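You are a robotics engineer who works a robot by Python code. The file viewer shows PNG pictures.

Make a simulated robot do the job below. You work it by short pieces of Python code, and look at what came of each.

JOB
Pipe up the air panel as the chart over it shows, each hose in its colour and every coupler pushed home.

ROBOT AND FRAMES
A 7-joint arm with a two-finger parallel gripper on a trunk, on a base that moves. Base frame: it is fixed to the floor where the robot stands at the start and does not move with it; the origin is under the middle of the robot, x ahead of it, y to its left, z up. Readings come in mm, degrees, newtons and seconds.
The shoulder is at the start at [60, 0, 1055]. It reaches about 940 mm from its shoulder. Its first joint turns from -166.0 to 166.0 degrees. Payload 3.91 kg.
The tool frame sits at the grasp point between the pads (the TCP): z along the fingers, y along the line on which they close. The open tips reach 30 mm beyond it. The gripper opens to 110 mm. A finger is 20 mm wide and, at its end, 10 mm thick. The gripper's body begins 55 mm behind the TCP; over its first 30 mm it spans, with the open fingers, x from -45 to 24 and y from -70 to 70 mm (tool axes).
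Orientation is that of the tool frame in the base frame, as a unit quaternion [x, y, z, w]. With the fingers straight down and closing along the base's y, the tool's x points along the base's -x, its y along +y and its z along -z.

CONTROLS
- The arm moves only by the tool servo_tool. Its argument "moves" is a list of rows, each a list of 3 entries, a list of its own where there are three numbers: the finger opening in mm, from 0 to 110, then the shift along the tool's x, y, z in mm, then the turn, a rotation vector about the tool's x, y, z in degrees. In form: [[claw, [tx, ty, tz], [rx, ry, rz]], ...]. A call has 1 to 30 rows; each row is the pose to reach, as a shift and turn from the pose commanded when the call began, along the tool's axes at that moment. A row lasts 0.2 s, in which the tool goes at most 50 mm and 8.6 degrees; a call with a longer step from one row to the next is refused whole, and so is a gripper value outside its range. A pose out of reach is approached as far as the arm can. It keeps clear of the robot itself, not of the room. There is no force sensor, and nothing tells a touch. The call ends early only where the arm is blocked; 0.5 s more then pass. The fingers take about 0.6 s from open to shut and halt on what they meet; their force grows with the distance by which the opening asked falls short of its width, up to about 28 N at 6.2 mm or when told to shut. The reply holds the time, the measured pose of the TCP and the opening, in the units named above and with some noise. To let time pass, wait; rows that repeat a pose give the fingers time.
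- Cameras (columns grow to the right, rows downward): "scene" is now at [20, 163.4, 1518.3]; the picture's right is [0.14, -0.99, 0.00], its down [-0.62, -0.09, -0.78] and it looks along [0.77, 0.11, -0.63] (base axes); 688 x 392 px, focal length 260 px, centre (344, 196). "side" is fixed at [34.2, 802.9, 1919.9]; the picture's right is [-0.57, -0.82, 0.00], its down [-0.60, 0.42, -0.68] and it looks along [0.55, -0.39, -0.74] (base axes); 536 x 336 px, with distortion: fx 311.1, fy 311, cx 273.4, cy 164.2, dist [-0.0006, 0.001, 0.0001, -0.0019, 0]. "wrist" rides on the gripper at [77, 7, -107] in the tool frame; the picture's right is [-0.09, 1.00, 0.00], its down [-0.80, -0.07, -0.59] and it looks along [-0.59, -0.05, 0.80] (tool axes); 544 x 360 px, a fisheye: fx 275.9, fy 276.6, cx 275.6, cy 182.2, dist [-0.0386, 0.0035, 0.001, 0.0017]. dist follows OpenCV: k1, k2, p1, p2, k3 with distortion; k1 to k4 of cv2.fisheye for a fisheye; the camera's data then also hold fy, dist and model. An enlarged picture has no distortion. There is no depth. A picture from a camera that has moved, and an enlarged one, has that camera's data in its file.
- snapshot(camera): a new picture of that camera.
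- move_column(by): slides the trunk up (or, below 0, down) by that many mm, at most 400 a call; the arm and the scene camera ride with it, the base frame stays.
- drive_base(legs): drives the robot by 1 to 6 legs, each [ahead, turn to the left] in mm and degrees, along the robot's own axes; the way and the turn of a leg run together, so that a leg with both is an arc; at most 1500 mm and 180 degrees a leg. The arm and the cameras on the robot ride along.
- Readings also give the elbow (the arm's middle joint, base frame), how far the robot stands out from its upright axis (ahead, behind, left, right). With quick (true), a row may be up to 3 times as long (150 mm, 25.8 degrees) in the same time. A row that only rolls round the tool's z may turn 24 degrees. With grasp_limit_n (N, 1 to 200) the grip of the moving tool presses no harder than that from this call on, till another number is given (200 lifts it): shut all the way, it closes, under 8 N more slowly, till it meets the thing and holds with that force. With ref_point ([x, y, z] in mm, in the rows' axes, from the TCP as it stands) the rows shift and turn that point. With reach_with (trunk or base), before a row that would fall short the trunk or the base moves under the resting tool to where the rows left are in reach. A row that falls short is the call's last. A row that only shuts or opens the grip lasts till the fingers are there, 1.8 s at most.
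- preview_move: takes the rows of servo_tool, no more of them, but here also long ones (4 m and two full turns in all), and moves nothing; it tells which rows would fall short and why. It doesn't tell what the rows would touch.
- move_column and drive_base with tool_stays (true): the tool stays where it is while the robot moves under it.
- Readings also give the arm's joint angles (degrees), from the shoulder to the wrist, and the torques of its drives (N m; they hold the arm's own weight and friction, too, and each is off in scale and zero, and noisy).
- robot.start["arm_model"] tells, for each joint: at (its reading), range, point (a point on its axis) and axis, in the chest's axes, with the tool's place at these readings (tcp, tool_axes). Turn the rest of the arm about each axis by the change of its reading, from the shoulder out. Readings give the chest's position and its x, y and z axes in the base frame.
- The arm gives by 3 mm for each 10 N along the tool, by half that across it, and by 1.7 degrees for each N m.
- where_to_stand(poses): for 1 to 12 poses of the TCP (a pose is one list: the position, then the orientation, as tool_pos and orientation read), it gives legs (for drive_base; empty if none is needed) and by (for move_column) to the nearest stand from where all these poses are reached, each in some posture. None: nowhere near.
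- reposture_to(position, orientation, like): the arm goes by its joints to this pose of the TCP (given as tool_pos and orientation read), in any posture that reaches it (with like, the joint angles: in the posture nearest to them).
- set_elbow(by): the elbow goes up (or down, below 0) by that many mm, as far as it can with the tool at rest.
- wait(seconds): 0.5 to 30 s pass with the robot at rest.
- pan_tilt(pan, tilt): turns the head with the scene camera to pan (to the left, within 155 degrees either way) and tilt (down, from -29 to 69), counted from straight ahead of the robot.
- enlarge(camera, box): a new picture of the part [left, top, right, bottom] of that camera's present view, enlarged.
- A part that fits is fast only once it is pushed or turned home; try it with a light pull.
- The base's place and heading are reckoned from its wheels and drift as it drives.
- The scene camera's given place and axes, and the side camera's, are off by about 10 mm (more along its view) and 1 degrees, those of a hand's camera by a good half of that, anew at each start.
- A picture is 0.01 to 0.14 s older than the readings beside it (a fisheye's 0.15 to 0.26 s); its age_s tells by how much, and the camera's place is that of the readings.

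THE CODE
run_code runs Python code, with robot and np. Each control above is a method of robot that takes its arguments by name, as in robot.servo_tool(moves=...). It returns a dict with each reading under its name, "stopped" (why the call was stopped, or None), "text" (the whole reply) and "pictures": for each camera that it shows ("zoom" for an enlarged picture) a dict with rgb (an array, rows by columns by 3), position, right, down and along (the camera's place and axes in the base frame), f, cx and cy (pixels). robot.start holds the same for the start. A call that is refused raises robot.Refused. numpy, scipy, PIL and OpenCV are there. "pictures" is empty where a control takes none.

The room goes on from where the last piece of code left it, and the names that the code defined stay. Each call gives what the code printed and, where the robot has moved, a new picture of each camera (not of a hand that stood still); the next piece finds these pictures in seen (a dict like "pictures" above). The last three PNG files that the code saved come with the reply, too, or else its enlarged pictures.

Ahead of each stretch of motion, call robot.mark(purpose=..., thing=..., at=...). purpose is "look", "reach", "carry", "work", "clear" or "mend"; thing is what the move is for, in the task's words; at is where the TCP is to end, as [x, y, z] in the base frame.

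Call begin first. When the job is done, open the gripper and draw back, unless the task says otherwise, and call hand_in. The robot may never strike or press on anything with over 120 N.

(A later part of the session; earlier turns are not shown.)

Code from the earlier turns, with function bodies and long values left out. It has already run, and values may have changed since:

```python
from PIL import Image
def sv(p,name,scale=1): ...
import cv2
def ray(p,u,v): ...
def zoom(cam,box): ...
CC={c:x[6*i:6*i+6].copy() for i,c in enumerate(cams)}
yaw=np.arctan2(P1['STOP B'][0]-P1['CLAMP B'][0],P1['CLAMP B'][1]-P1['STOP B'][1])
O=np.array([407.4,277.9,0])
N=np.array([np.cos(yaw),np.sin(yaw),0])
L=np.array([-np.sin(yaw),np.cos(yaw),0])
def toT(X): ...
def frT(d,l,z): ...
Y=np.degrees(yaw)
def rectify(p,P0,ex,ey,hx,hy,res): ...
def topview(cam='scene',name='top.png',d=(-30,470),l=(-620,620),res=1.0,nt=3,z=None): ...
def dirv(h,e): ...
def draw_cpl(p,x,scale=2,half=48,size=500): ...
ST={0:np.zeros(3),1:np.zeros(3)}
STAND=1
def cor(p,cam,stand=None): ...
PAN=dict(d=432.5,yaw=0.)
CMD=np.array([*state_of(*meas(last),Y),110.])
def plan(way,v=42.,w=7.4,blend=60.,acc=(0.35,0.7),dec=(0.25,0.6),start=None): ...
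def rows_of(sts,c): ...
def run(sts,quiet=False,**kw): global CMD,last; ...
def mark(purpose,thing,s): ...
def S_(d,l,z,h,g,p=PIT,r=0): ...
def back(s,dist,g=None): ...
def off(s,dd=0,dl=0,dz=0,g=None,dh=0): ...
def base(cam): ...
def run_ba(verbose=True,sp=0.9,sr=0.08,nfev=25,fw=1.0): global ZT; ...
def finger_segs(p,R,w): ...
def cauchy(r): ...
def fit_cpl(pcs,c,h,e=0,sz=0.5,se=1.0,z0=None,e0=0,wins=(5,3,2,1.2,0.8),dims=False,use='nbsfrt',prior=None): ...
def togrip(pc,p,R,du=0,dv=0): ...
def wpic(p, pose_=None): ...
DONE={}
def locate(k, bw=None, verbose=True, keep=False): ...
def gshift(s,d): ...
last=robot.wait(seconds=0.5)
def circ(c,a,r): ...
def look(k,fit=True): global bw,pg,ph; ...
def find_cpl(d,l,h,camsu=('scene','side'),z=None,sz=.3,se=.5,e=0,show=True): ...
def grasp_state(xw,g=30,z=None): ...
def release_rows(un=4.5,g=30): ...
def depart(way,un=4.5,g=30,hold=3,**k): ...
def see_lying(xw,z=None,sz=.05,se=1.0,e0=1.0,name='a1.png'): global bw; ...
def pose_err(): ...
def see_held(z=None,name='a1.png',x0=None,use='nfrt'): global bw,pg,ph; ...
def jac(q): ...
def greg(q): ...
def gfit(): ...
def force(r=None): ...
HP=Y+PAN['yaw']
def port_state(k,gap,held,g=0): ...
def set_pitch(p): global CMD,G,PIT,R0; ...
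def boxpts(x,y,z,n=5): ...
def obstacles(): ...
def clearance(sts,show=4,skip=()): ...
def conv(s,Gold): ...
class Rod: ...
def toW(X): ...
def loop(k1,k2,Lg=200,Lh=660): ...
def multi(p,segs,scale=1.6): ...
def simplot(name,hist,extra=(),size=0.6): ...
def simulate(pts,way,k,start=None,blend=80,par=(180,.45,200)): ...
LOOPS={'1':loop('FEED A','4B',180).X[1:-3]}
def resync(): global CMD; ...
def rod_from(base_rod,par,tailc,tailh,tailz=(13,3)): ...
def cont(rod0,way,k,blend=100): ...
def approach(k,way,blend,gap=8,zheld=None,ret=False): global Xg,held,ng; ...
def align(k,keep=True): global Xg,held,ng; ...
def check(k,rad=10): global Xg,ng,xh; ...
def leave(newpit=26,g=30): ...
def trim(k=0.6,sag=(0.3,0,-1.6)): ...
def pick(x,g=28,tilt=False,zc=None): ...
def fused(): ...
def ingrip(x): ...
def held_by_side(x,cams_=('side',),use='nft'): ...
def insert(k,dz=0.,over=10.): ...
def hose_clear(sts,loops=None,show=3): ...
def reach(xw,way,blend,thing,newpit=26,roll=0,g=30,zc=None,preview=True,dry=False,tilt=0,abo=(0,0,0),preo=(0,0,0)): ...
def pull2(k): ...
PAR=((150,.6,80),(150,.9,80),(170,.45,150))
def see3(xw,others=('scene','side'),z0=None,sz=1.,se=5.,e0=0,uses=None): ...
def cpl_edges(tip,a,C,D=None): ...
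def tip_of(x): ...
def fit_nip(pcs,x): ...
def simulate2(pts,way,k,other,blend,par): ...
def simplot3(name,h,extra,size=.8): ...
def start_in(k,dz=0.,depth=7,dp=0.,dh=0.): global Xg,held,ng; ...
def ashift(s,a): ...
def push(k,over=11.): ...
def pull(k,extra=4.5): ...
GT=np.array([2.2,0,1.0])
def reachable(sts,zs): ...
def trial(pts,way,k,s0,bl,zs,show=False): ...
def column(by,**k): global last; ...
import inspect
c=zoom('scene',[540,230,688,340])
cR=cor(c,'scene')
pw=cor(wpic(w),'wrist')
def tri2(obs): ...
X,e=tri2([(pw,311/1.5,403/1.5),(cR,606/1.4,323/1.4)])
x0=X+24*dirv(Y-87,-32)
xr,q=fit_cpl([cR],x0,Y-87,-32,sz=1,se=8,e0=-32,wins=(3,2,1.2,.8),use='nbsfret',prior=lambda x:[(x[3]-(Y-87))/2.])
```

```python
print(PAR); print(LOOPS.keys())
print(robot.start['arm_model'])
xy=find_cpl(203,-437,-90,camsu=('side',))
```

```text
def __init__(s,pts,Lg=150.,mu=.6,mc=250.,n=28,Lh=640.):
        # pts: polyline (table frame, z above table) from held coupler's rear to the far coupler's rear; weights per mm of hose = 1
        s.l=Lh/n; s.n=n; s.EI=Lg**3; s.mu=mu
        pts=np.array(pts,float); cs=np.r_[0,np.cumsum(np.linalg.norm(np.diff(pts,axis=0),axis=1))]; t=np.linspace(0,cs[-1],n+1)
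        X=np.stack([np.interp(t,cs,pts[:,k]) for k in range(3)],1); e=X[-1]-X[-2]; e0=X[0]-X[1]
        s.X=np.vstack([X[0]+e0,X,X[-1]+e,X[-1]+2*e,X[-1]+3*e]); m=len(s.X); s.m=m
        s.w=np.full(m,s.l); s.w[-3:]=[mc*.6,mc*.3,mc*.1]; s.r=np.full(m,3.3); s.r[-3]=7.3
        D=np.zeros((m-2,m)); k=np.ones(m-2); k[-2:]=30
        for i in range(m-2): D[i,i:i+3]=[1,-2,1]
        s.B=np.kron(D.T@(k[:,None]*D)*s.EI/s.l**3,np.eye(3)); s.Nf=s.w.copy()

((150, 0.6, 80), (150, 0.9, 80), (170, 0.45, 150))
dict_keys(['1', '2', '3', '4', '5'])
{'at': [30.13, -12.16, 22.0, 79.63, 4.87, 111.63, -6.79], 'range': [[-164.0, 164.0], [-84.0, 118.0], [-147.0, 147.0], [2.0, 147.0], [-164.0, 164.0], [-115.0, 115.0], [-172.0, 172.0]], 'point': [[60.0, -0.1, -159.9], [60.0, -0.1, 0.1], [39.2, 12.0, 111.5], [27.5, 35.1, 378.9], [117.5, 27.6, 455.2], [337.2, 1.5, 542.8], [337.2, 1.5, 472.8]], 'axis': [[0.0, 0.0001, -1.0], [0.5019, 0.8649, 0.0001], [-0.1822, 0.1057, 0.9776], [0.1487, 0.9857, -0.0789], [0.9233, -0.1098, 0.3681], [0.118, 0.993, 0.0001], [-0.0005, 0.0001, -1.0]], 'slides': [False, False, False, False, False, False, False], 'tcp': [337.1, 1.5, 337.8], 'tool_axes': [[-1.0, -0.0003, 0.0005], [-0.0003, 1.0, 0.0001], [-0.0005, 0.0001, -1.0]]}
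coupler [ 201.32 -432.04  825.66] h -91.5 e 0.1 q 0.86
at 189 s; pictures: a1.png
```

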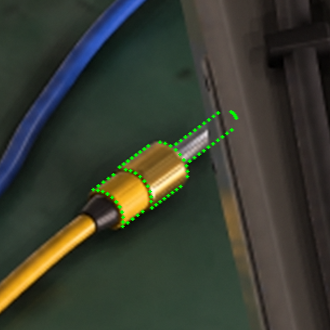

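```python
def simL(pts,way,k,start,blend,par,Lh,other=None):
    pre=port_state(k,10,np.zeros(5)); hm=port_state(k,-29,np.zeros(5))
    sts=list(plan(way+[off(pre,-25,0,5),pre],start=start,blend=blend))+[off(pre,20),hm]
    rod=Rod(pts,*par,Lh=Lh,n=int(round(Lh/23))); h=[]; rod.follow(sts,start,other=other,keep=h,sub=4); h.append(rod.X.copy()); print(len(sts),'tail',rod.tail()); return h,sts
ptsY=[(201,-402,7),(200,-200,3.3),(205,15,7)]
s0=grasp_state(xy,0)
WAYY=[S_(200,-520,865,-90,0,32),S_(195,-610,1050,-88,0,62),S_(190,-500,1410,-60,0,75),S_(260,-100,1430,-20,0,55),S_(240,400,1330,-15,0,50),S_(270,300,1130,-10,0,35)]
BLY=[40,100,100,150,100,100,20]
HS=[]
for par in PAR:
    h,sts=simL(ptsY,WAYY,'P',s0,BLY,par,417); HS.append(h)
Q=reachable(sts[::3],1085); print(Q)
for X,s in zip(HS[0][::2],sts[::2]): print(toT(s[:3]).round(0),'tail',X[-3].round(0),X[-1].round(0))
simplot('a1.png',HS,extra=list(LOOPS.values()))
```

```text
53 tail (array([ 67., 363.,   7.]), 129)
53 tail (array([ 72., 361.,   7.]), 123)
53 tail (array([ 78., 372.,   7.]), 125)
[[ 40.  48.  -0.  99. -54.  25.  99.   0.]
 [ 45.  47.  -0.  91. -64.  28.  99.   0.]
 [ 46.  40.  -0.  92. -89.  33. 116.   0.]
 [ 47.  27.  -0.  96. -99.  31. 115.   0.]
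 [ 47.  14.   0.  98. -91.  23. 100.   0.]
 [ 47.   4.   0.  95. -56.  15.  59.   0.]
 [ 40.  -7.  -0.  98. -19.  22.  20.   0.]
 [ 28. -13.   0.  99. -12.  33.  13.   0.]
 [ 10. -16.   0.  98. -18.  43.  22.   0.]
 [-12. -15.   0.  98. -33.  52.  41.   0.]
 [-33.  -9.   0.  96. -44.  62.  61.   0.]
 [-48.   2.   0.  88. -48.  70.  73.   0.]
 [-55.  15.   0.  78. -47.  74.  79.   0.]
 [-48.  14.  -0.  95. -42.  57.  79.   0.]
 [-38.  15.  -0. 108. -39.  40.  73.   0.]
 [-25.  21.  -0. 114. -39.  23.  63.   0.]
 [-13.  32.   0. 113. -34.  11.  46.   0.]
 [-10.  38.   0. 104. -22.  13.  31.   0.]]
[ 201. -444.  832.] tail [205.  27.   7.] [206.  73.   9.]
[ 200. -509.  864.] tail [204. -41.   7.] [205.   5.   9.]
[ 198. -556.  938.] tail [ 203. -108.    7.] [204. -61.  10.]
[ 196. -587. 1021.] tail [ 201. -171.    7.] [ 203. -125.    4.]
[ 194. -590. 1107.] tail [ 197. -226.   10.] [ 200. -181.    3.]
[ 193. -568. 1188.] tail [ 192. -260.   24.] [ 196. -218.    3.]
[ 192. -543. 1268.] tail [ 181. -321.   40.] [ 185. -293.    3.]
[ 192. -516. 1348.] tail [ 155. -440.   75.] [ 155. -439.   28.]
[ 198. -455. 1404.] tail [ 151. -388.  131.] [ 150. -387.   85.]
[ 212. -372. 1416.] tail [ 149. -309.  147.] [ 148. -308.  101.]
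[ 227. -287. 1421.] tail [ 149. -229.  155.] [ 148. -228.  109.]
[ 241. -202. 1424.] tail [ 149. -152.  163.] [ 147. -151.  116.]
[ 251. -117. 1422.] tail [148. -75. 164.] [146. -74. 118.]
[ 255.  -32. 1414.] tail [146.   3. 158.] [144.   3. 112.]
[ 254.   50. 1400.] tail [142.  83. 146.] [140.  83. 100.]
[ 251.  131. 1384.] tail [137. 163. 131.] [135. 163.  84.]
[ 247.  213. 1367.] tail [132. 243. 115.] [130. 243.  69.]
[ 244.  294. 1351.] tail [127. 323. 100.] [125. 323.  54.]
[ 244.  365. 1312.] tail [122. 393.  64.] [120. 393.  18.]
[ 255.  351. 1232.] tail [ 97. 395.  43.] [119. 396.   2.]
[ 268.  312. 1160.] tail [ 92. 368.  26.] [119. 397.   2.]
[ 286.  267. 1093.] tail [102. 363.   7.] [119. 406.   3.]
[ 310.  216. 1033.] tail [100. 367.   7.] [110. 412.  11.]
[334. 165. 973.] tail [ 91. 375.   7.] [ 97. 421.  10.]
[358. 113. 914.] tail [ 65. 385.   7.] [ 58. 431.  10.]
[387. 105. 899.] tail [ 60. 384.   7.] [ 40. 426.  10.]
[426. 105. 899.] tail [ 67. 364.   7.] [ 38. 399.  10.]
at 189 s; pictures: a1.png
```

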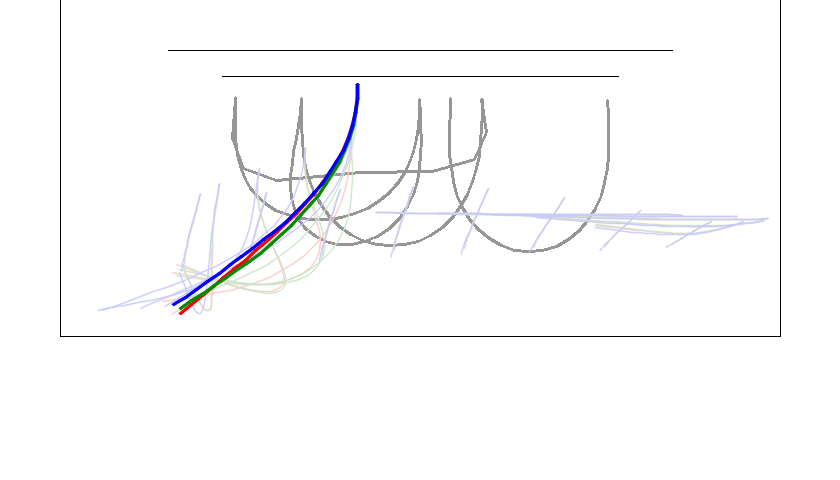

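```python
g=28
o=CMD.copy(); o[6]=g; a=back(o,52,g)
tgt=grasp_state(xy,g); pre=back(tgt,42,g)
sts=plan([a,off(back(tgt,62,g),0,0,0),pre],start=o,blend=[25,30]); clearance(list(sts)+[tgt],4); hose_clear(list(sts)+[tgt])
t=robot.preview_move(moves=rows_of(list(sts)+[tgt],CMD))['text']; print(t[:200],len(sts))
if 'every row' in t:
    mark('reach','yellow hose for SUPPLY - P',tgt); r=run([o,o]+list(sts)+[pre]*3); trim(.4)
    x,x2=see3(xy,others=(),se=2)
```

```text
clear [((127.0, 7), ('body', 'cplEJECT B')), ((128.3, 1), ('wrist', 'blkSTOP B')), ((130.8, 0), ('wrist', 'rodSTOP B')), ((132.4, 1), ('cam', 'cplEJECT B'))] of 8
hoses [((43.1, 7), ('cam', '4')), ((63.4, 7), ('body', '4')), ((78.1, 7), ('flange', '4'))]
every row is in reach 7
t 192.1 stop None at [ 203.98 -413.24  861.84] hpr [-91.33  25.94  -0.09] err [ 2.13 -1.81 -1.91] [ 0.15 -0.06 -0.09] w 28.4 q [18.4, 46.1, -26.6, 102.3, -7.8, 20.1, 63.4]
trim [ 2.06 -0.61 -0.39  0.14  0.01 -0.12]
wrist [ 199.96 -430.74  827.  ] -91.9 0.7 0.93
at 192 s; pictures: scene, wrist, side, a1.png
```

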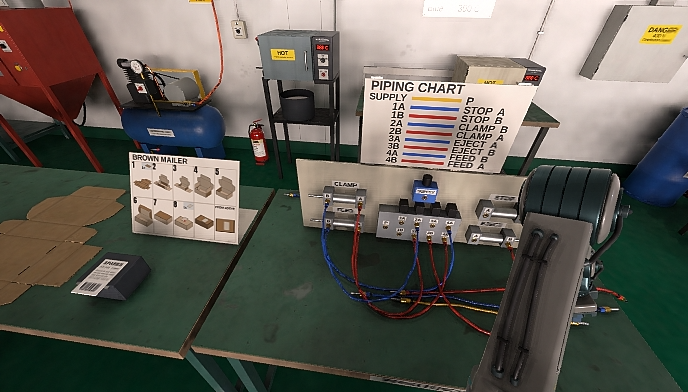

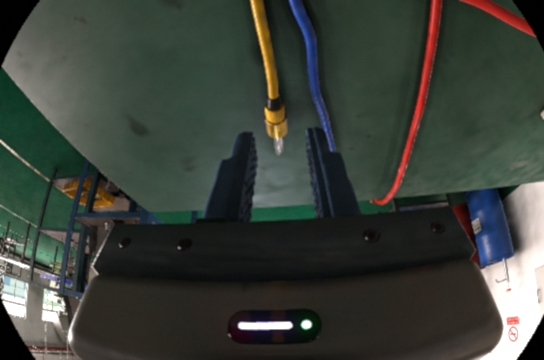

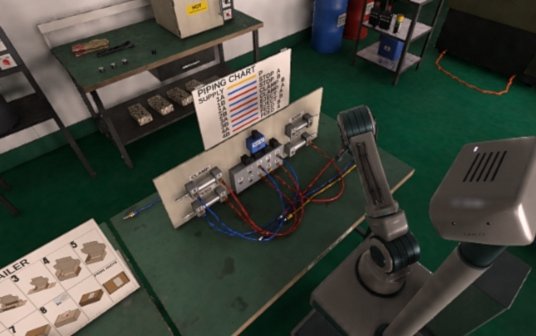

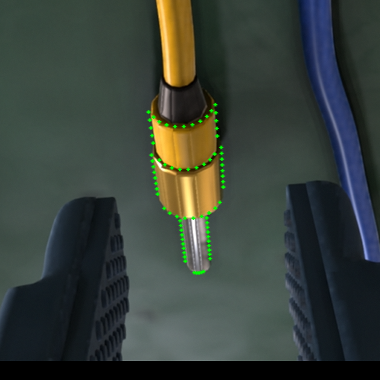

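```python
r=pick(x,g=25); held=see_held(z=min(ingrip(x)[2],1.6)); print(ingrip(x))
WAYY=[S_(197,-520,865,-91,0,32),S_(188,-610,1050,-88,0,62),S_(190,-500,1415,-60,0,75),S_(270,-100,1435,-20,0,55),S_(280,420,1355,-15,0,50),S_(295,320,1140,-10,0,35)]
BLY=[40,100,100,150,100,100,20]
HS=[]
for par in PAR:
    h,sts=simL(ptsY,WAYY,'P',CMD,BLY,par,417); HS.append(h)
for X,s in zip(HS[0][::2],sts[::2]): print(toT(s[:3]).round(0),'tail',X[-3].round(0),X[-1].round(0))
print(robot.preview_move(moves=rows_of(list(sts[::2]),CMD))['text'][:300]); clearance(sts[:-2],4); hose_clear(sts)
```

```text
t 194.2 stop None at [ 199.73 -427.91  825.28] hpr [-92.16  26.1    0.26] err [ 0.44  0.36 -0.02] [-0.27  0.1   0.26] w 13.3 q [21.1, 51.0, -25.6, 100.3, -6.6, 17.0, 63.3]
held [ 2.69 -0.2   0.89 -1.21  1.68] 0.99 tip [37.96 -0.94  1.93]
[2.21 1.31 0.89]
54 tail (array([ 99., 392.,   7.]), 121)
54 tail (array([111., 388.,   7.]), 109)
54 tail (array([103., 395.,   7.]), 119)
[ 199. -442.  831.] tail [205.  29.   7.] [206.  75.   9.]
[ 197. -507.  863.] tail [204. -40.   7.] [205.   6.   9.]
[ 193. -555.  937.] tail [ 203. -107.    7.] [204. -60.  10.]
[ 190. -587. 1020.] tail [ 200. -171.    7.] [ 202. -125.    4.]
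[ 189. -590. 1106.] tail [ 196. -227.   10.] [ 199. -181.    3.]
[ 189. -569. 1188.] tail [ 190. -260.   24.] [ 194. -219.    3.]
[ 189. -544. 1268.] tail [ 179. -322.   40.] [ 182. -294.    3.]
[ 190. -517. 1348.] tail [ 154. -441.   76.] [ 154. -440.   29.]
[ 199. -459. 1407.] tail [ 152. -391.  134.] [ 151. -391.   88.]
[ 215. -376. 1421.] tail [ 152. -313.  152.] [ 151. -312.  105.]
[ 232. -291. 1425.] tail [ 154. -233.  160.] [ 153. -232.  113.]
[ 248. -206. 1429.] tail [ 156. -156.  168.] [ 155. -155.  121.]
[ 261. -121. 1428.] tail [159. -79. 170.] [157. -79. 124.]
[ 269.  -37. 1423.] tail [160.  -1. 167.] [158.  -1. 121.]
[ 273.   46. 1412.] tail [161.  79. 158.] [159.  79. 112.]
[ 274.  129. 1400.] tail [161. 160. 147.] [158. 161. 100.]
[ 276.  211. 1387.] tail [160. 242. 135.] [158. 242.  88.]
[ 278.  293. 1374.] tail [160. 323. 123.] [158. 323.  77.]
[ 280.  372. 1351.] tail [160. 401. 101.] [157. 401.  55.]
[ 286.  382. 1273.] tail [147. 420.  48.] [155. 420.   3.]
[ 292.  345. 1197.] tail [128. 403.  35.] [155. 421.   2.]
[ 302.  302. 1127.] tail [134. 384.  11.] [155. 424.   2.]
[ 317.  250. 1064.] tail [136. 386.   6.] [152. 430.   5.]
[ 334.  196. 1004.] tail [134. 390.   7.] [147. 435.  10.]
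[351. 142. 944.] tail [123. 399.   7.] [130. 445.  10.]
[377. 105. 901.] tail [100. 403.   7.] [ 95. 449.  10.]
[407. 105. 899.] tail [ 98. 401.   7.] [ 80. 444.  10.]
every row is in reach
clear [((30.4, 51), ('body', 'cplCLAMP A')), ((40.0, 51), ('finger', 'manifold')), ((48.0, 47), ('finger', 'cplCLAMP A')), ((50.1, 51), ('bulge', 'coils'))] of 52
hoses [((11.4, 47), ('finger', '2')), ((20.1, 53), ('body', '2')), ((43.1, 0), ('cam', '4'))]
at 194 s; pictures: scene, wrist, side, a1.png
```

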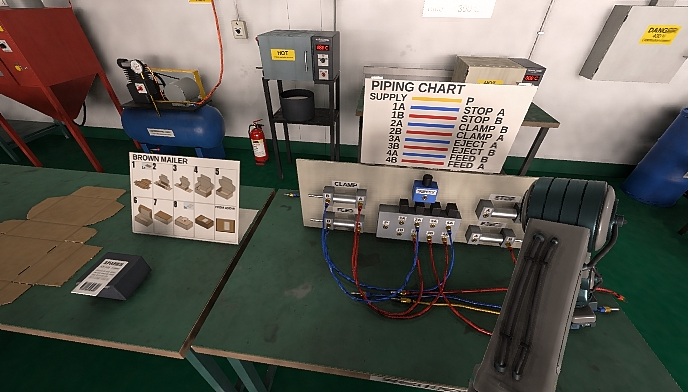

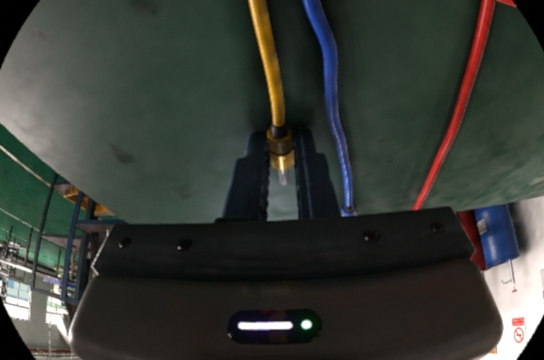

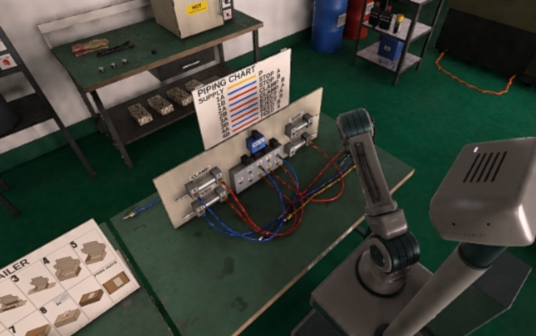

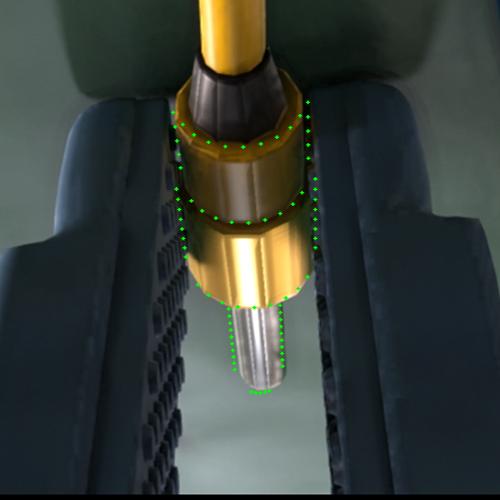

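```python
mark('carry','yellow hose to port P',port_state('P',8,held)); r=run(plan(WAYY[:3],blend=BLY[:2]))
topview('side','a1.png',d=(-30,470),l=(-620,420),res=0.8)
```

```text
t 198.4 stop None at [ 188.87 -500.79 1413.62] hpr [-59.92  74.85   0.19] err [-1.13 -0.79 -1.38] [ 0.08 -0.15  0.19] w 13.3 q [6.4, 6.3, -46.9, 90.1, -26.3, 12.4, 32.2]
at 199 s; pictures: scene, wrist, side, a1.png
```

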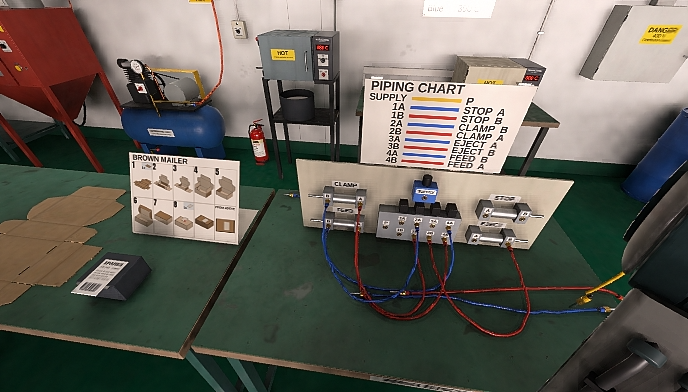

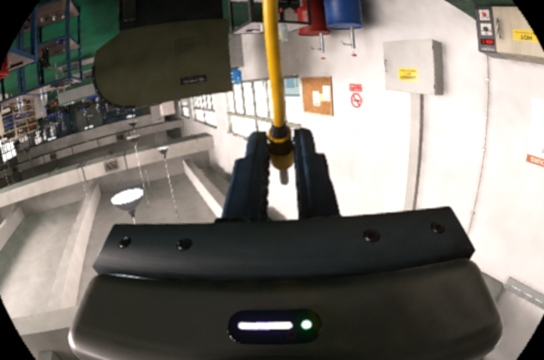

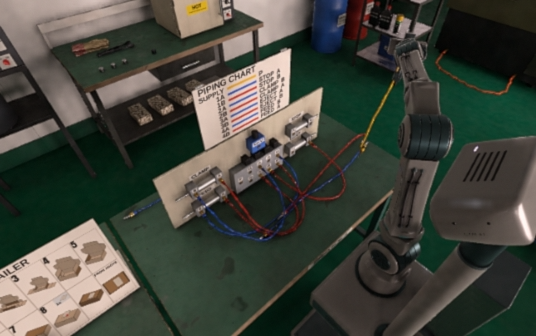

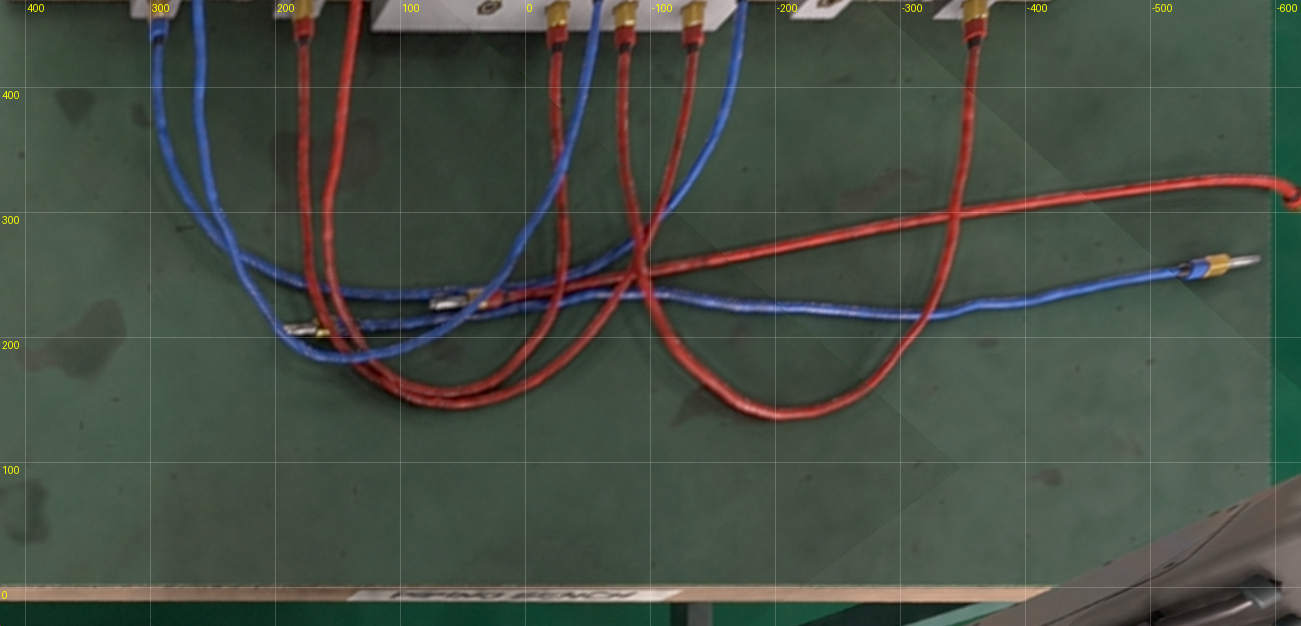

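```python
way=WAYY[3:5]+[S_(295,310,1145,-10,0,35),S_(345,120,985,0,0,27)]; bl=[150,100,100,60]
pre=port_state('P',8,held); sts=plan(way+[off(pre,-25,0,4),pre],blend=bl+[20]); hose_clear(sts)
t=robot.preview_move(moves=rows_of(list(sts[::2]),CMD))['text']; print(t[:200])
if 'every row' in t: approach('P',way,bl)
```

```text
hoses [((22.0, 36), ('body', '2')), ((41.5, 31), ('finger', '2')), ((58.7, 36), ('body', '5'))]
every row is in reach
clear [((31.2, 35), ('body', 'cplCLAMP A')), ((41.3, 35), ('finger', 'manifold')), ((51.5, 35), ('bulge', 'coils'))] of 36
t 210.4 stop None at [ 320.09  222.85 1072.88] hpr [-5.51 31.69  0.25] err [ 2.63 -1.8  -0.25] [-0.    0.28  0.25] w 13.3 q [-14.7, 17.0, 17.3, 108.3, -41.4, 35.6, 66.0]
t 212.5 stop None at [387.45 106.71 899.11] hpr [-0.54 26.18 -0.  ] err [1.83 1.14 1.22] [-0.25  0.18 -0.  ] w 13.3 q [-4.7, 36.4, 7.9, 108.3, -44.9, 13.3, 52.6]
held [ 2.72 -0.12  0.89 -0.33  1.17] 0.99 tip [38.02 -0.33  1.61]
ports ['1B', 'EJECT A'] corr [-0.35 -1.34  0.12  0.05  0.01 -0.04] port in grip [45.87 -1.03  1.36] axis h,e [ 0.16 -0.2 ]
port - tip [ 7.85 -0.71 -0.25] perr [1.26 0.83 0.78]
at 213 s; pictures: scene, wrist, side, a1.png
```

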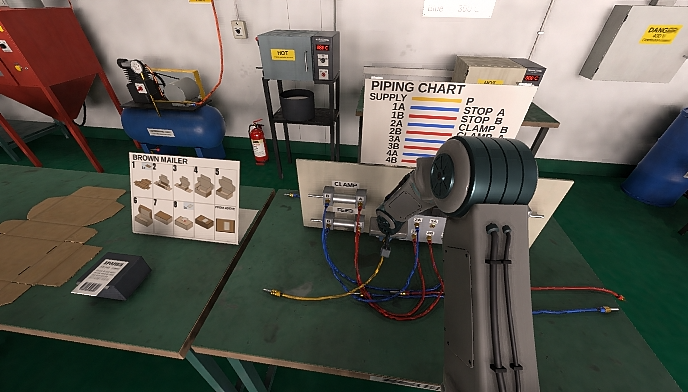

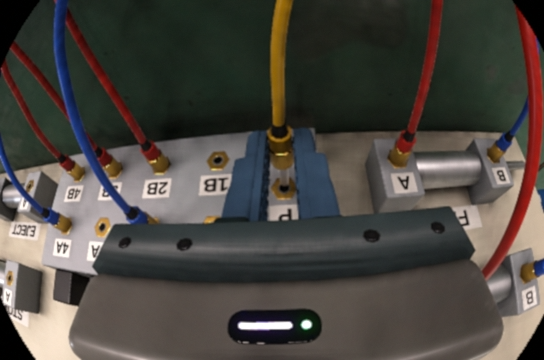

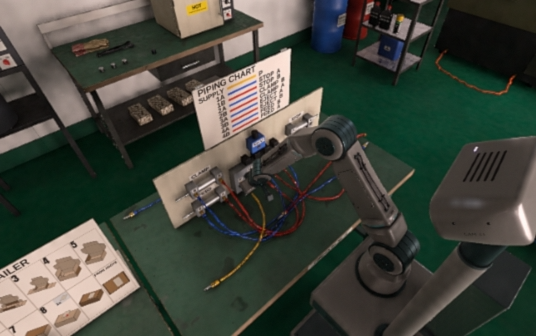

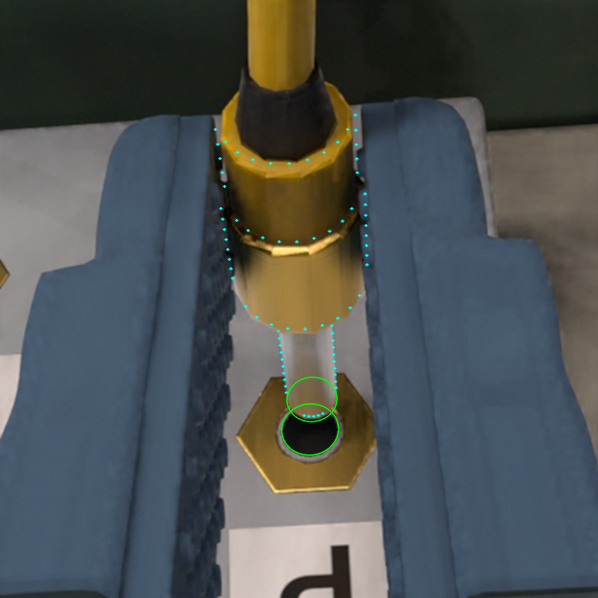

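```python
gap=insert('P',over=11)
if -3.5<gap<1.0: pull2('P')
```

```text
t 215.0 stop None at [423.97 104.11 897.55] hpr [-0.34 24.98 -0.09] err [-9.29 -0.52 -0.08] [-0.05 -1.02 -0.09] w 13.2 q [0.7, 41.6, 14.6, 98.6, -41.4, 20.5, 45.3]
held [ 3.29 -0.01  0.89  0.25  1.51] 0.94 tip [38.57  0.14  1.82]
ports ['1A', '1B', '3A'] corr [ 0.05 -0.45 -0.16  0.01 -0.01 -0.02] port in grip [ 8.34 -0.08  1.22] axis h,e [0.07 1.02]
perr [-9.04  0.05  0.45] F [-23.68  -0.94   5.77]
port x - collar front -0.9435550375531143
t 216.1 stop None at [424.24 104.52 898.88] hpr [-0.35 26.42  0.29] err [ 5.02 -0.17  1.25] [-0.06  0.42  0.29] w 13.2 q [-1.0, 40.4, 12.2, 100.6, -42.4, 17.5, 47.4]
held [ 6.35  0.36  0.89 -0.63  1.23] 0.97 tip [41.63 -0.03  1.65]
ports ['1A', '1B', '3A'] corr [ 0.09 -1.45 -0.11  0.04 -0.   -0.  ] port in grip [ 8.38 -0.04  1.06] axis h,e [ 0.08 -0.4 ]
perr [ 5.44 -0.18  1.4 ] F [9.36 0.64 1.85]
moved out 0.03779144862036787
at 216 s; pictures: scene, wrist, side, a1.png
```

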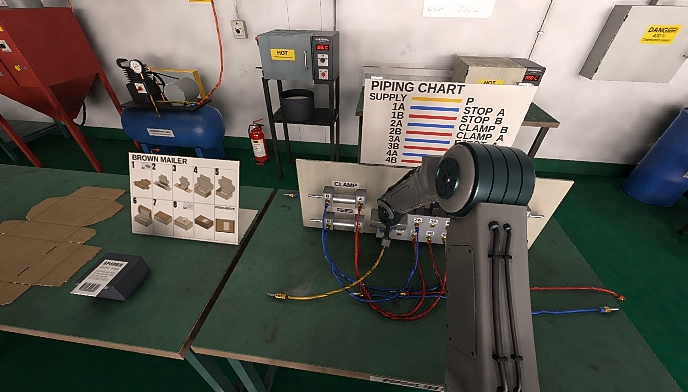

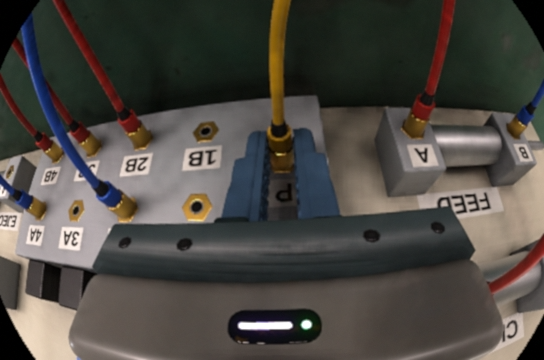

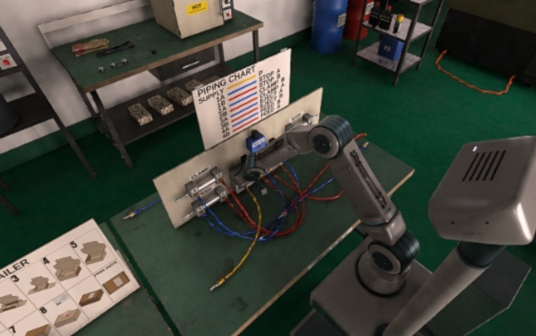

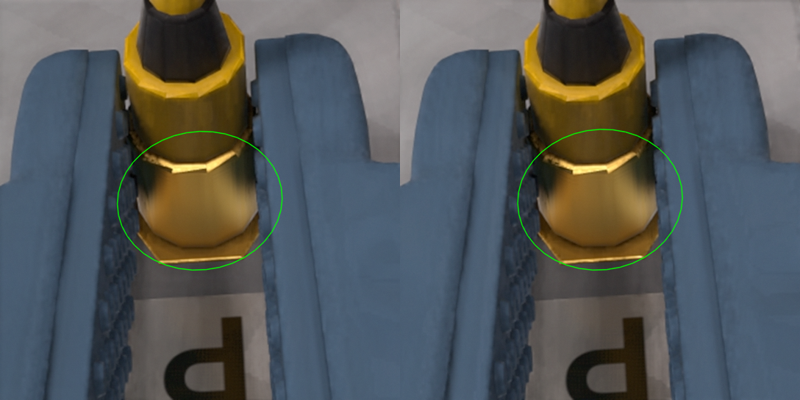

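```python
DONE['P']=1
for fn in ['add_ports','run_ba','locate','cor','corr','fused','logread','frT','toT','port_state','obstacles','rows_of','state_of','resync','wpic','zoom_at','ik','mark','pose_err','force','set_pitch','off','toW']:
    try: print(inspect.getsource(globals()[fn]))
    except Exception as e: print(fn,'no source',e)
print(last['text']); print(ST,CC,STAND,PAN,O,Y,HP,yaw)
```

```text
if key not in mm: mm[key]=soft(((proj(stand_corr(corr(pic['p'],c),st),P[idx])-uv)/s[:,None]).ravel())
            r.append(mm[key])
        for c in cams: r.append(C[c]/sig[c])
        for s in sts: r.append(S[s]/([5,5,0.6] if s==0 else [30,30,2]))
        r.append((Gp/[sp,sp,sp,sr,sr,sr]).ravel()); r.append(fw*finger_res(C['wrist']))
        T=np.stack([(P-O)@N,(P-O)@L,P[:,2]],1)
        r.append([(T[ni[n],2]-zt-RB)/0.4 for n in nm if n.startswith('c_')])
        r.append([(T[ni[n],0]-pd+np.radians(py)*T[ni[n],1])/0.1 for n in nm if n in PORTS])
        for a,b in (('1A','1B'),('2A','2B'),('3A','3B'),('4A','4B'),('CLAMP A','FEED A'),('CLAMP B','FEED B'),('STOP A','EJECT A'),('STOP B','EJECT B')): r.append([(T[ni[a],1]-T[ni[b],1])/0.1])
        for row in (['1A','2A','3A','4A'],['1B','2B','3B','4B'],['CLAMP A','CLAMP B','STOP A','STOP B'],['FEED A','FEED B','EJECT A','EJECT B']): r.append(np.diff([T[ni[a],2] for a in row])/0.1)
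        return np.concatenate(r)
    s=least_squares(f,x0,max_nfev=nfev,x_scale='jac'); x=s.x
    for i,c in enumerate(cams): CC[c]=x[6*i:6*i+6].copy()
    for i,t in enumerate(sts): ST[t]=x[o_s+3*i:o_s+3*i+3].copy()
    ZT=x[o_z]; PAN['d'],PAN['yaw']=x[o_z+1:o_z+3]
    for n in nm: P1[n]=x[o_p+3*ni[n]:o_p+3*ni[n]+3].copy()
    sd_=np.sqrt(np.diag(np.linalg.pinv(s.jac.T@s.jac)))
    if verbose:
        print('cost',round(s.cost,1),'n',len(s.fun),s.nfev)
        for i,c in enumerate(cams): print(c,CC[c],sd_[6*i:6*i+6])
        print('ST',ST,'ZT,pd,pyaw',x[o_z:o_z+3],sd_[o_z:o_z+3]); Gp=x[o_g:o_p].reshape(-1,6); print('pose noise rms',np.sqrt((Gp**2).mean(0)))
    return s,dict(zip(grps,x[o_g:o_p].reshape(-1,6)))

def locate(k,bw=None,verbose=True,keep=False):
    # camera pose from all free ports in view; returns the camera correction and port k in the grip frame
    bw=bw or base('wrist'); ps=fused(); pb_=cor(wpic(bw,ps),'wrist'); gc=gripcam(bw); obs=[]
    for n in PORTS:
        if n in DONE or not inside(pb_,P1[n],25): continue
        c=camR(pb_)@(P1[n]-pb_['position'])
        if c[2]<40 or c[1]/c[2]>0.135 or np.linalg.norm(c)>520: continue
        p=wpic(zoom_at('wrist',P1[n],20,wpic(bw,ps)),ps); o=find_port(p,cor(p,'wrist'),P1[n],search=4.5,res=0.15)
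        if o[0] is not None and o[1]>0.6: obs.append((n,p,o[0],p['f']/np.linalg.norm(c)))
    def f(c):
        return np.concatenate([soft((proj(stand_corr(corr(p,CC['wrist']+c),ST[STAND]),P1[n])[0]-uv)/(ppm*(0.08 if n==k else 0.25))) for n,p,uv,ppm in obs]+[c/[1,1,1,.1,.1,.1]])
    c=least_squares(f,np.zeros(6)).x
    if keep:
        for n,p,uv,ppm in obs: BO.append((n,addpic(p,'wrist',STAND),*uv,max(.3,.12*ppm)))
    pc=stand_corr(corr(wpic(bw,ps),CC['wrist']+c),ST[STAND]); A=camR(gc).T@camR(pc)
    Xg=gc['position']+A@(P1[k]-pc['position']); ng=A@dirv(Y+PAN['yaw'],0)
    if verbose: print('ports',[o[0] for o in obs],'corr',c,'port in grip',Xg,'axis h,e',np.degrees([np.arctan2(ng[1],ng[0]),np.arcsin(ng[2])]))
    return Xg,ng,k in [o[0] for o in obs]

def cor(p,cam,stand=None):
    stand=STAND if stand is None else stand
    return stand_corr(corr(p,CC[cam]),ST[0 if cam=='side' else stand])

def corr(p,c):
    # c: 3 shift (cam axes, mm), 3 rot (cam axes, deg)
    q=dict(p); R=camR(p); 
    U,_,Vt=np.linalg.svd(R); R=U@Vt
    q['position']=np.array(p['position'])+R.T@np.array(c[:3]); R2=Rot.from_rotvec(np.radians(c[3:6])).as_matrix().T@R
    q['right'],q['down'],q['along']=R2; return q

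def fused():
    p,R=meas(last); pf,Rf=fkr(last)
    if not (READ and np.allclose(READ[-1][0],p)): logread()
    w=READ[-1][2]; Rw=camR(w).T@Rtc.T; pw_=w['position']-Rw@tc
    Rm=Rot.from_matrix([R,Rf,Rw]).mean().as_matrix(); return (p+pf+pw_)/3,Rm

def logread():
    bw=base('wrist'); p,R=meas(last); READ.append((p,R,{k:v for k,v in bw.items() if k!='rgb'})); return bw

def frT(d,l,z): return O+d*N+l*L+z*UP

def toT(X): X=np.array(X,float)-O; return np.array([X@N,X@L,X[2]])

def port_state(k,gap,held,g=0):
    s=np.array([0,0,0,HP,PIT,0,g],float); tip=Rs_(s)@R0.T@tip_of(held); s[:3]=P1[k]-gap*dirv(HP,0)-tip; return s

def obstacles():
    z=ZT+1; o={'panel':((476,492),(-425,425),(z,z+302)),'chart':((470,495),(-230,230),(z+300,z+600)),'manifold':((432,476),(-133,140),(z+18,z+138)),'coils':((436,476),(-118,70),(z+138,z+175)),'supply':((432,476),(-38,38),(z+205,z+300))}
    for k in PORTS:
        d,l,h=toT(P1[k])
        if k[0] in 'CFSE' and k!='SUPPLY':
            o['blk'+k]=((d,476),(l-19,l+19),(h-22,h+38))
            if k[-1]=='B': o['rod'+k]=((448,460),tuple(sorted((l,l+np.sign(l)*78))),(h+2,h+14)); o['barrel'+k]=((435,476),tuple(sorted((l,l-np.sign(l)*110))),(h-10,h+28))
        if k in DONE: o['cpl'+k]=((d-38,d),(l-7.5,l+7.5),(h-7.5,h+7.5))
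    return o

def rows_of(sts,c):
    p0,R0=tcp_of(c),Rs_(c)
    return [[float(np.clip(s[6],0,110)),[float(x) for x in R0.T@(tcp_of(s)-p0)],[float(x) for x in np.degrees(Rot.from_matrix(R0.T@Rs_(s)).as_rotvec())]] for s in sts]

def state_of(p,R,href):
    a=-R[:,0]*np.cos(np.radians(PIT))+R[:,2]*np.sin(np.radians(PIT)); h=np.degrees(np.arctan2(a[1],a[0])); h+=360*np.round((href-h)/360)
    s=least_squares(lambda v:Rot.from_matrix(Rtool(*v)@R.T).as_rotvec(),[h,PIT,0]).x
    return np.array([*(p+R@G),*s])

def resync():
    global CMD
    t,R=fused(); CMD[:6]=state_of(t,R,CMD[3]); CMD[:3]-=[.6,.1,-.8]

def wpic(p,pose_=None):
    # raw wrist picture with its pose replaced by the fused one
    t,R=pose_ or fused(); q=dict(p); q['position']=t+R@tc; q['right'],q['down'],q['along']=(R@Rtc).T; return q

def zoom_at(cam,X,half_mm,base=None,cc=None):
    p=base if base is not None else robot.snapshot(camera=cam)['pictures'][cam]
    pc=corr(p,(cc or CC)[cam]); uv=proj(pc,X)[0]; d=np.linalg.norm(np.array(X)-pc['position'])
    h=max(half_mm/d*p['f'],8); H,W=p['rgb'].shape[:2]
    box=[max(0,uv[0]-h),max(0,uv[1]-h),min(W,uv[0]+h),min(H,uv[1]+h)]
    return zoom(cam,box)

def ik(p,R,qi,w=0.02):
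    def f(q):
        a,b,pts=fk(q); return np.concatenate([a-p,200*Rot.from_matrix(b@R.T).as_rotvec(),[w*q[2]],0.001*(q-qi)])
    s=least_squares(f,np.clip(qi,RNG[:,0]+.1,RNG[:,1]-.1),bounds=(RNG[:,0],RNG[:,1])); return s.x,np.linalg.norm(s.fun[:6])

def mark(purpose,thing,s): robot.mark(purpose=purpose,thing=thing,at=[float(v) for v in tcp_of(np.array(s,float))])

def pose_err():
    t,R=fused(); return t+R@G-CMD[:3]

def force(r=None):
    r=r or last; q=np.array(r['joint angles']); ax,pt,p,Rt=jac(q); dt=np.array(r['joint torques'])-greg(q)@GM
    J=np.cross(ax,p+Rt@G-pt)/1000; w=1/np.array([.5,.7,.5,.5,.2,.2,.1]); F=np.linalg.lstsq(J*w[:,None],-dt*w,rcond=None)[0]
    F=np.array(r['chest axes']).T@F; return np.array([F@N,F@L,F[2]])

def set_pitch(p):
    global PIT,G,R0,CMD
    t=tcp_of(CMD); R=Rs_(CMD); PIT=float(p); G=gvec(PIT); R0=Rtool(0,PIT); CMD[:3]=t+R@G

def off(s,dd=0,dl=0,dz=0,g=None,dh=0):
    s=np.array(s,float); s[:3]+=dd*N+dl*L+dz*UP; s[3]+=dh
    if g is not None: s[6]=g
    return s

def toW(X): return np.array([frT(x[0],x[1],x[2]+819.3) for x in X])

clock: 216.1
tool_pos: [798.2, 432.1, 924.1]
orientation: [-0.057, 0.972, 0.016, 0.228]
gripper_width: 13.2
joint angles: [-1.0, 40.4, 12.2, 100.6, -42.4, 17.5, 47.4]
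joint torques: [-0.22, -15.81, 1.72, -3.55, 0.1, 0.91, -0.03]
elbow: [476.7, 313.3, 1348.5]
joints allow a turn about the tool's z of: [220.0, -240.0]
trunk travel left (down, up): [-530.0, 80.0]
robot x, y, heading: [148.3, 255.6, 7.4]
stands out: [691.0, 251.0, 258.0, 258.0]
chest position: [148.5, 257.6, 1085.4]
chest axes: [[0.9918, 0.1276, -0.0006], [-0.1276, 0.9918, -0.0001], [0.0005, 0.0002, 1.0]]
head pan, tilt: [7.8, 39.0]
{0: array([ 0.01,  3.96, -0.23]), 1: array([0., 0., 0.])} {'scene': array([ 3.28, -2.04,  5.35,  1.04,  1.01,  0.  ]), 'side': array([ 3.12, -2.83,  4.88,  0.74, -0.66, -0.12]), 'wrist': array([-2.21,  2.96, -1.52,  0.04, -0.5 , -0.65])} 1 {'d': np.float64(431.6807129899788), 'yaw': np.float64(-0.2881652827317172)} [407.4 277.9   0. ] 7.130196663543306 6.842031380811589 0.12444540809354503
at 216 s; pictures: none, as the robot has not moved
```

```python
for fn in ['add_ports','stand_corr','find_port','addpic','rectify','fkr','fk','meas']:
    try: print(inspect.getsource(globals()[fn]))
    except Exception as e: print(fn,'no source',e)
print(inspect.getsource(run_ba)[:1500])
a=zoom('side',[300,150,536,336]); sv(a,'a1.png',1.6)
a=zoom('side',[90,160,220,260]); sv(a,'a2.png',1.6)
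a=zoom('side',[280,0,536,200]); sv(a,'a3.png',1.6)
```

```text
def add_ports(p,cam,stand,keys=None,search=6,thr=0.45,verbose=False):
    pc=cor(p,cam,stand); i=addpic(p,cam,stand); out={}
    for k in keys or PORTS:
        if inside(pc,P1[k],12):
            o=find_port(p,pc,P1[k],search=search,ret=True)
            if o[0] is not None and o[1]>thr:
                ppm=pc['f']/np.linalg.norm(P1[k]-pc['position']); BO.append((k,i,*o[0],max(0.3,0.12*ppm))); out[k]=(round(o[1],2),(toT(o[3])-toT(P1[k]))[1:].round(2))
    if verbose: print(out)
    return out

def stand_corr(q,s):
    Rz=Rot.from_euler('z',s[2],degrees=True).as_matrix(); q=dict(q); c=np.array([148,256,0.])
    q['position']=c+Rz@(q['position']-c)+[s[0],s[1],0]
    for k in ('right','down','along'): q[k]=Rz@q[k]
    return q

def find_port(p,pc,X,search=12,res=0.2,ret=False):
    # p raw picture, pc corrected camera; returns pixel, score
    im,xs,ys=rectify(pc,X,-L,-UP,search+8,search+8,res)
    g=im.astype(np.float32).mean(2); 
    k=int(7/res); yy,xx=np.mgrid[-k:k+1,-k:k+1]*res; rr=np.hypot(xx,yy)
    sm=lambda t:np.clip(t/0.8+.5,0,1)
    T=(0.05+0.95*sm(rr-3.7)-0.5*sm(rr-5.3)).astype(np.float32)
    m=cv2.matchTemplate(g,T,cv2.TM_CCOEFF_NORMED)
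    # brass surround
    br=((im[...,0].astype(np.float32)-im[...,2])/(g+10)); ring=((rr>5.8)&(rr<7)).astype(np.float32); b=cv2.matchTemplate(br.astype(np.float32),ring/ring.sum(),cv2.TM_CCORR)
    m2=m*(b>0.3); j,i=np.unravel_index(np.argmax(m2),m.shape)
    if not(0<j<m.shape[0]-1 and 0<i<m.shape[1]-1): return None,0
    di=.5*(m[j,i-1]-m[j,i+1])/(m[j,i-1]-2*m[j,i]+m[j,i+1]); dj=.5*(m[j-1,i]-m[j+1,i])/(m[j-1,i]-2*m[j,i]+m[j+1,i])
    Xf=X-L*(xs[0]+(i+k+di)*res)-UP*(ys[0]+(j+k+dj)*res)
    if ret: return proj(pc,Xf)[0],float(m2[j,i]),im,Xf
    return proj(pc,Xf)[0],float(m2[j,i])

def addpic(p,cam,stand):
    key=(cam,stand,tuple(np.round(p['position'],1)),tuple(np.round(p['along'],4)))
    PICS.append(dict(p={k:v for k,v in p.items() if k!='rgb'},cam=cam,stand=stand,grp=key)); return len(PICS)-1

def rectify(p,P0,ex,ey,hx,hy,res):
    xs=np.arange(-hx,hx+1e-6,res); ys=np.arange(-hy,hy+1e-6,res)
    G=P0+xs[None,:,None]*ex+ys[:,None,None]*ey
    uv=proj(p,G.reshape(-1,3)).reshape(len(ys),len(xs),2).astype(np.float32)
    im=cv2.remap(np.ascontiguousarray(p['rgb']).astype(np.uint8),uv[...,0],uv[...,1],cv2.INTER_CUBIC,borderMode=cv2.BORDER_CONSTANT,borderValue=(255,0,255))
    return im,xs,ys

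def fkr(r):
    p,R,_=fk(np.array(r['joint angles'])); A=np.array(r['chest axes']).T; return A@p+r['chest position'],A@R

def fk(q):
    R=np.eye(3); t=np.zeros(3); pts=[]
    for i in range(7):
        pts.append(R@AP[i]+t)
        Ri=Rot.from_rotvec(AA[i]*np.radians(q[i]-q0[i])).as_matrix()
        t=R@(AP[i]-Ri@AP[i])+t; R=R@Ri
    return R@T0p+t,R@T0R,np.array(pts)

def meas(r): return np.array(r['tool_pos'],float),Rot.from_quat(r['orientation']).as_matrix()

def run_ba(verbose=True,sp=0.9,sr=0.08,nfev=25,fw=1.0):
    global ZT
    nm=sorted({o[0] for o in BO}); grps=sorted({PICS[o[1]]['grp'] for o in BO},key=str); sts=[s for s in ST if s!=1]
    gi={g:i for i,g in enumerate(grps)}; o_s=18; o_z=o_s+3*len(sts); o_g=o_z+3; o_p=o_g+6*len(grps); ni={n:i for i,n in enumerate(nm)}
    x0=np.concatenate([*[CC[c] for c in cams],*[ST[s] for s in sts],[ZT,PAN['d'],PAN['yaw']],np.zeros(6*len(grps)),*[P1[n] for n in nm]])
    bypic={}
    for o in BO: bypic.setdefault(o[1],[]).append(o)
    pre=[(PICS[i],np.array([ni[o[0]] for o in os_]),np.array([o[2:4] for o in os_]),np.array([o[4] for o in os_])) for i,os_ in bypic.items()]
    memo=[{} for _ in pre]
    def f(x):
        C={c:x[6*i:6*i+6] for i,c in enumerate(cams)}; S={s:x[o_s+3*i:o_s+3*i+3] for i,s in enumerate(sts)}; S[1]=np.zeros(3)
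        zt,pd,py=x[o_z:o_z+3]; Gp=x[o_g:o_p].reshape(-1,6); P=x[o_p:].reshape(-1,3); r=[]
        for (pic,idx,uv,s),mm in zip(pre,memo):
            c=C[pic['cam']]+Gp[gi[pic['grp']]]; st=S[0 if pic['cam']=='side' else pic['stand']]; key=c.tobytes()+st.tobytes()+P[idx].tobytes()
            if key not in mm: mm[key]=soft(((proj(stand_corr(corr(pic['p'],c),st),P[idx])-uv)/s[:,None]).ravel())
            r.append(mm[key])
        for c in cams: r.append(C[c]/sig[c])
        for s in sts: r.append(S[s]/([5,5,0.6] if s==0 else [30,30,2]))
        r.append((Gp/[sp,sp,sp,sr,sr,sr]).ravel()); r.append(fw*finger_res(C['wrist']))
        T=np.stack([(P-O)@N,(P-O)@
at 216 s; pictures: a1.png, a2.png, a3.png
```

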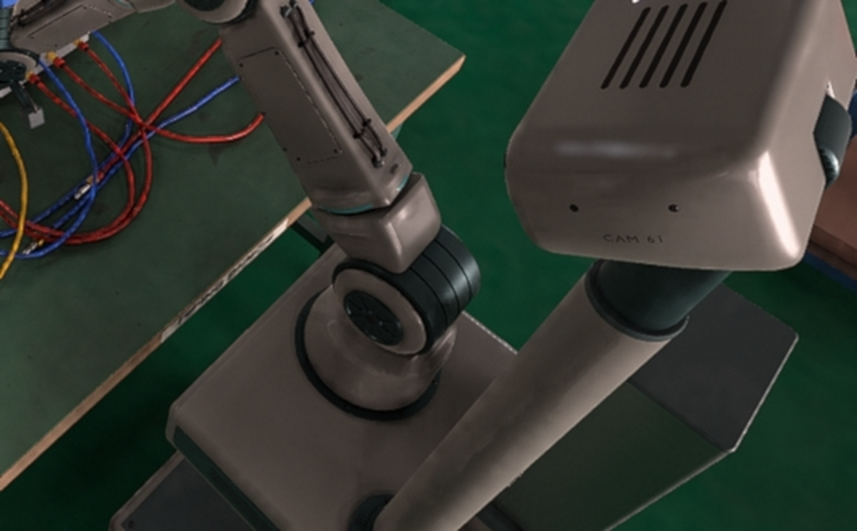

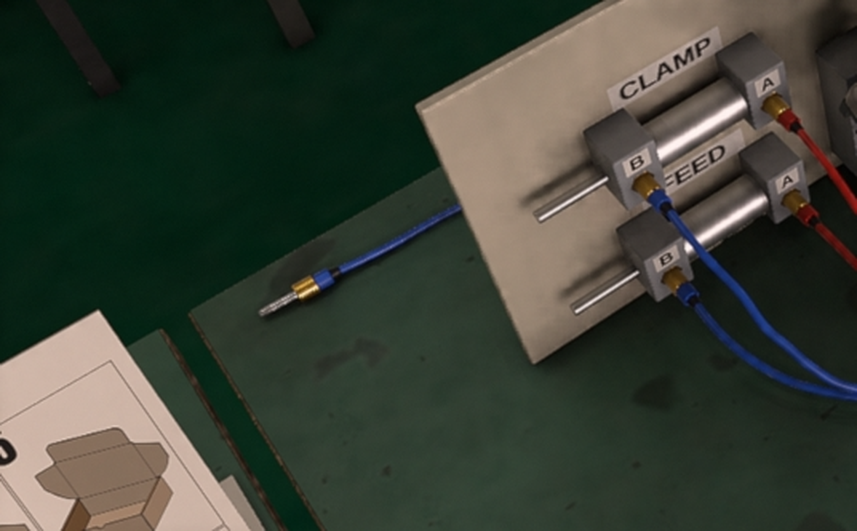

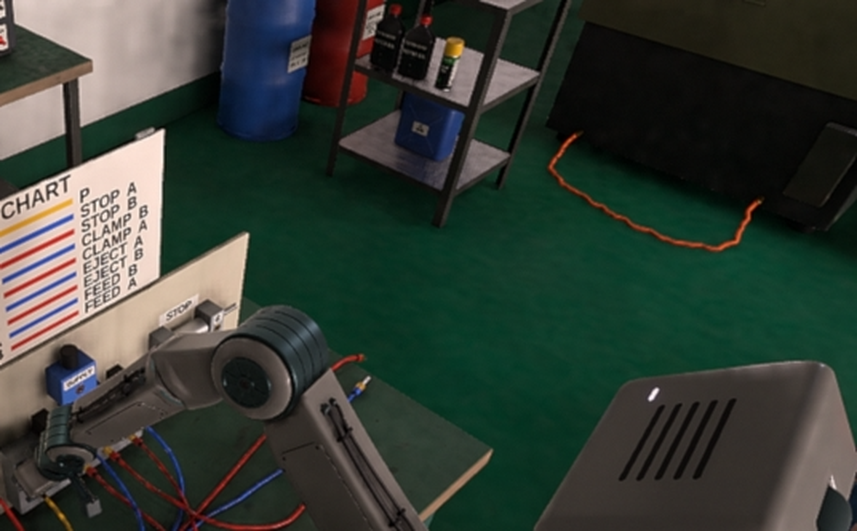

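```python
def pose_T():
    x,y,h=last['robot x, y, heading']; t=toT([x,y,0]); return np.array([t[0],t[1],h-Y])
def legs_path(p0,legs,n=12):
    p=np.array(p0,float); out=[p.copy()]
    for a,t in legs:
        for i in range(n):
            th=np.radians(p[2]+t/n/2); p[:2]+=a/n*np.array([np.cos(th),np.sin(th)]); p[2]+=t/n; out.append(p.copy())
    return np.array(out)
def outline(p,f=251,b=251,w=258):
    th=np.radians(p[2]); R=np.array([[np.cos(th),-np.sin(th)],[np.sin(th),np.cos(th)]]); return p[:2]+np.array([[f,w],[f,-w],[-b,-w],[-b,w]])@R.T
def floormap(paths,name='a1.png',cam='side',d=(-1100,1700),l=(-2600,800),res=3.,pic=None):
    pc=cor(pic or base(cam),cam); c=frT(np.mean(d),np.mean(l),0); im,xs,ys=rectify(pc,c,-L,-N,(l[1]-l[0])/2,(d[1]-d[0])/2,res)
    im=(255*(im/255.)**0.6).astype(np.uint8); im=np.ascontiguousarray(im)
    f=lambda P:np.stack([(l[1]-P[:,1])/res,(d[1]-P[:,0])/res],1).astype(np.int32)
    cv2.polylines(im,[f(np.array([[0,600],[0,-600],[700,-600],[700,600]]))],True,(255,255,255),1)
    for P,col in zip(paths,[(255,255,0),(0,255,255)]):
        for p in P[::4]: cv2.polylines(im,[f(outline(p))],True,col,1,cv2.LINE_AA)
    for v in range(-2500,900,500): cv2.putText(im,str(v),(int((l[1]-v)/res),12),0,.4,(255,255,0))
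    for v in range(-1000,1800,500): cv2.putText(im,str(v),(0,int((d[1]-v)/res)),0,.4,(255,255,0))
    Image.fromarray(im).save(name)
print(pose_T())
LEGS=[[-220,-90],[730,0],[660,90],[520,0]]
P=legs_path(pose_T(),LEGS); print(P[::12]); floormap([P])
```

```text
[-259.86   10.03    0.27]
[[-259.86   10.03    0.27]
 [-400.68  149.53  -89.73]
 [-397.24 -580.46  -89.73]
 [  25.2  -998.95    0.27]
 [ 545.2  -996.5     0.27]]
at 216 s; pictures: a1.png
```

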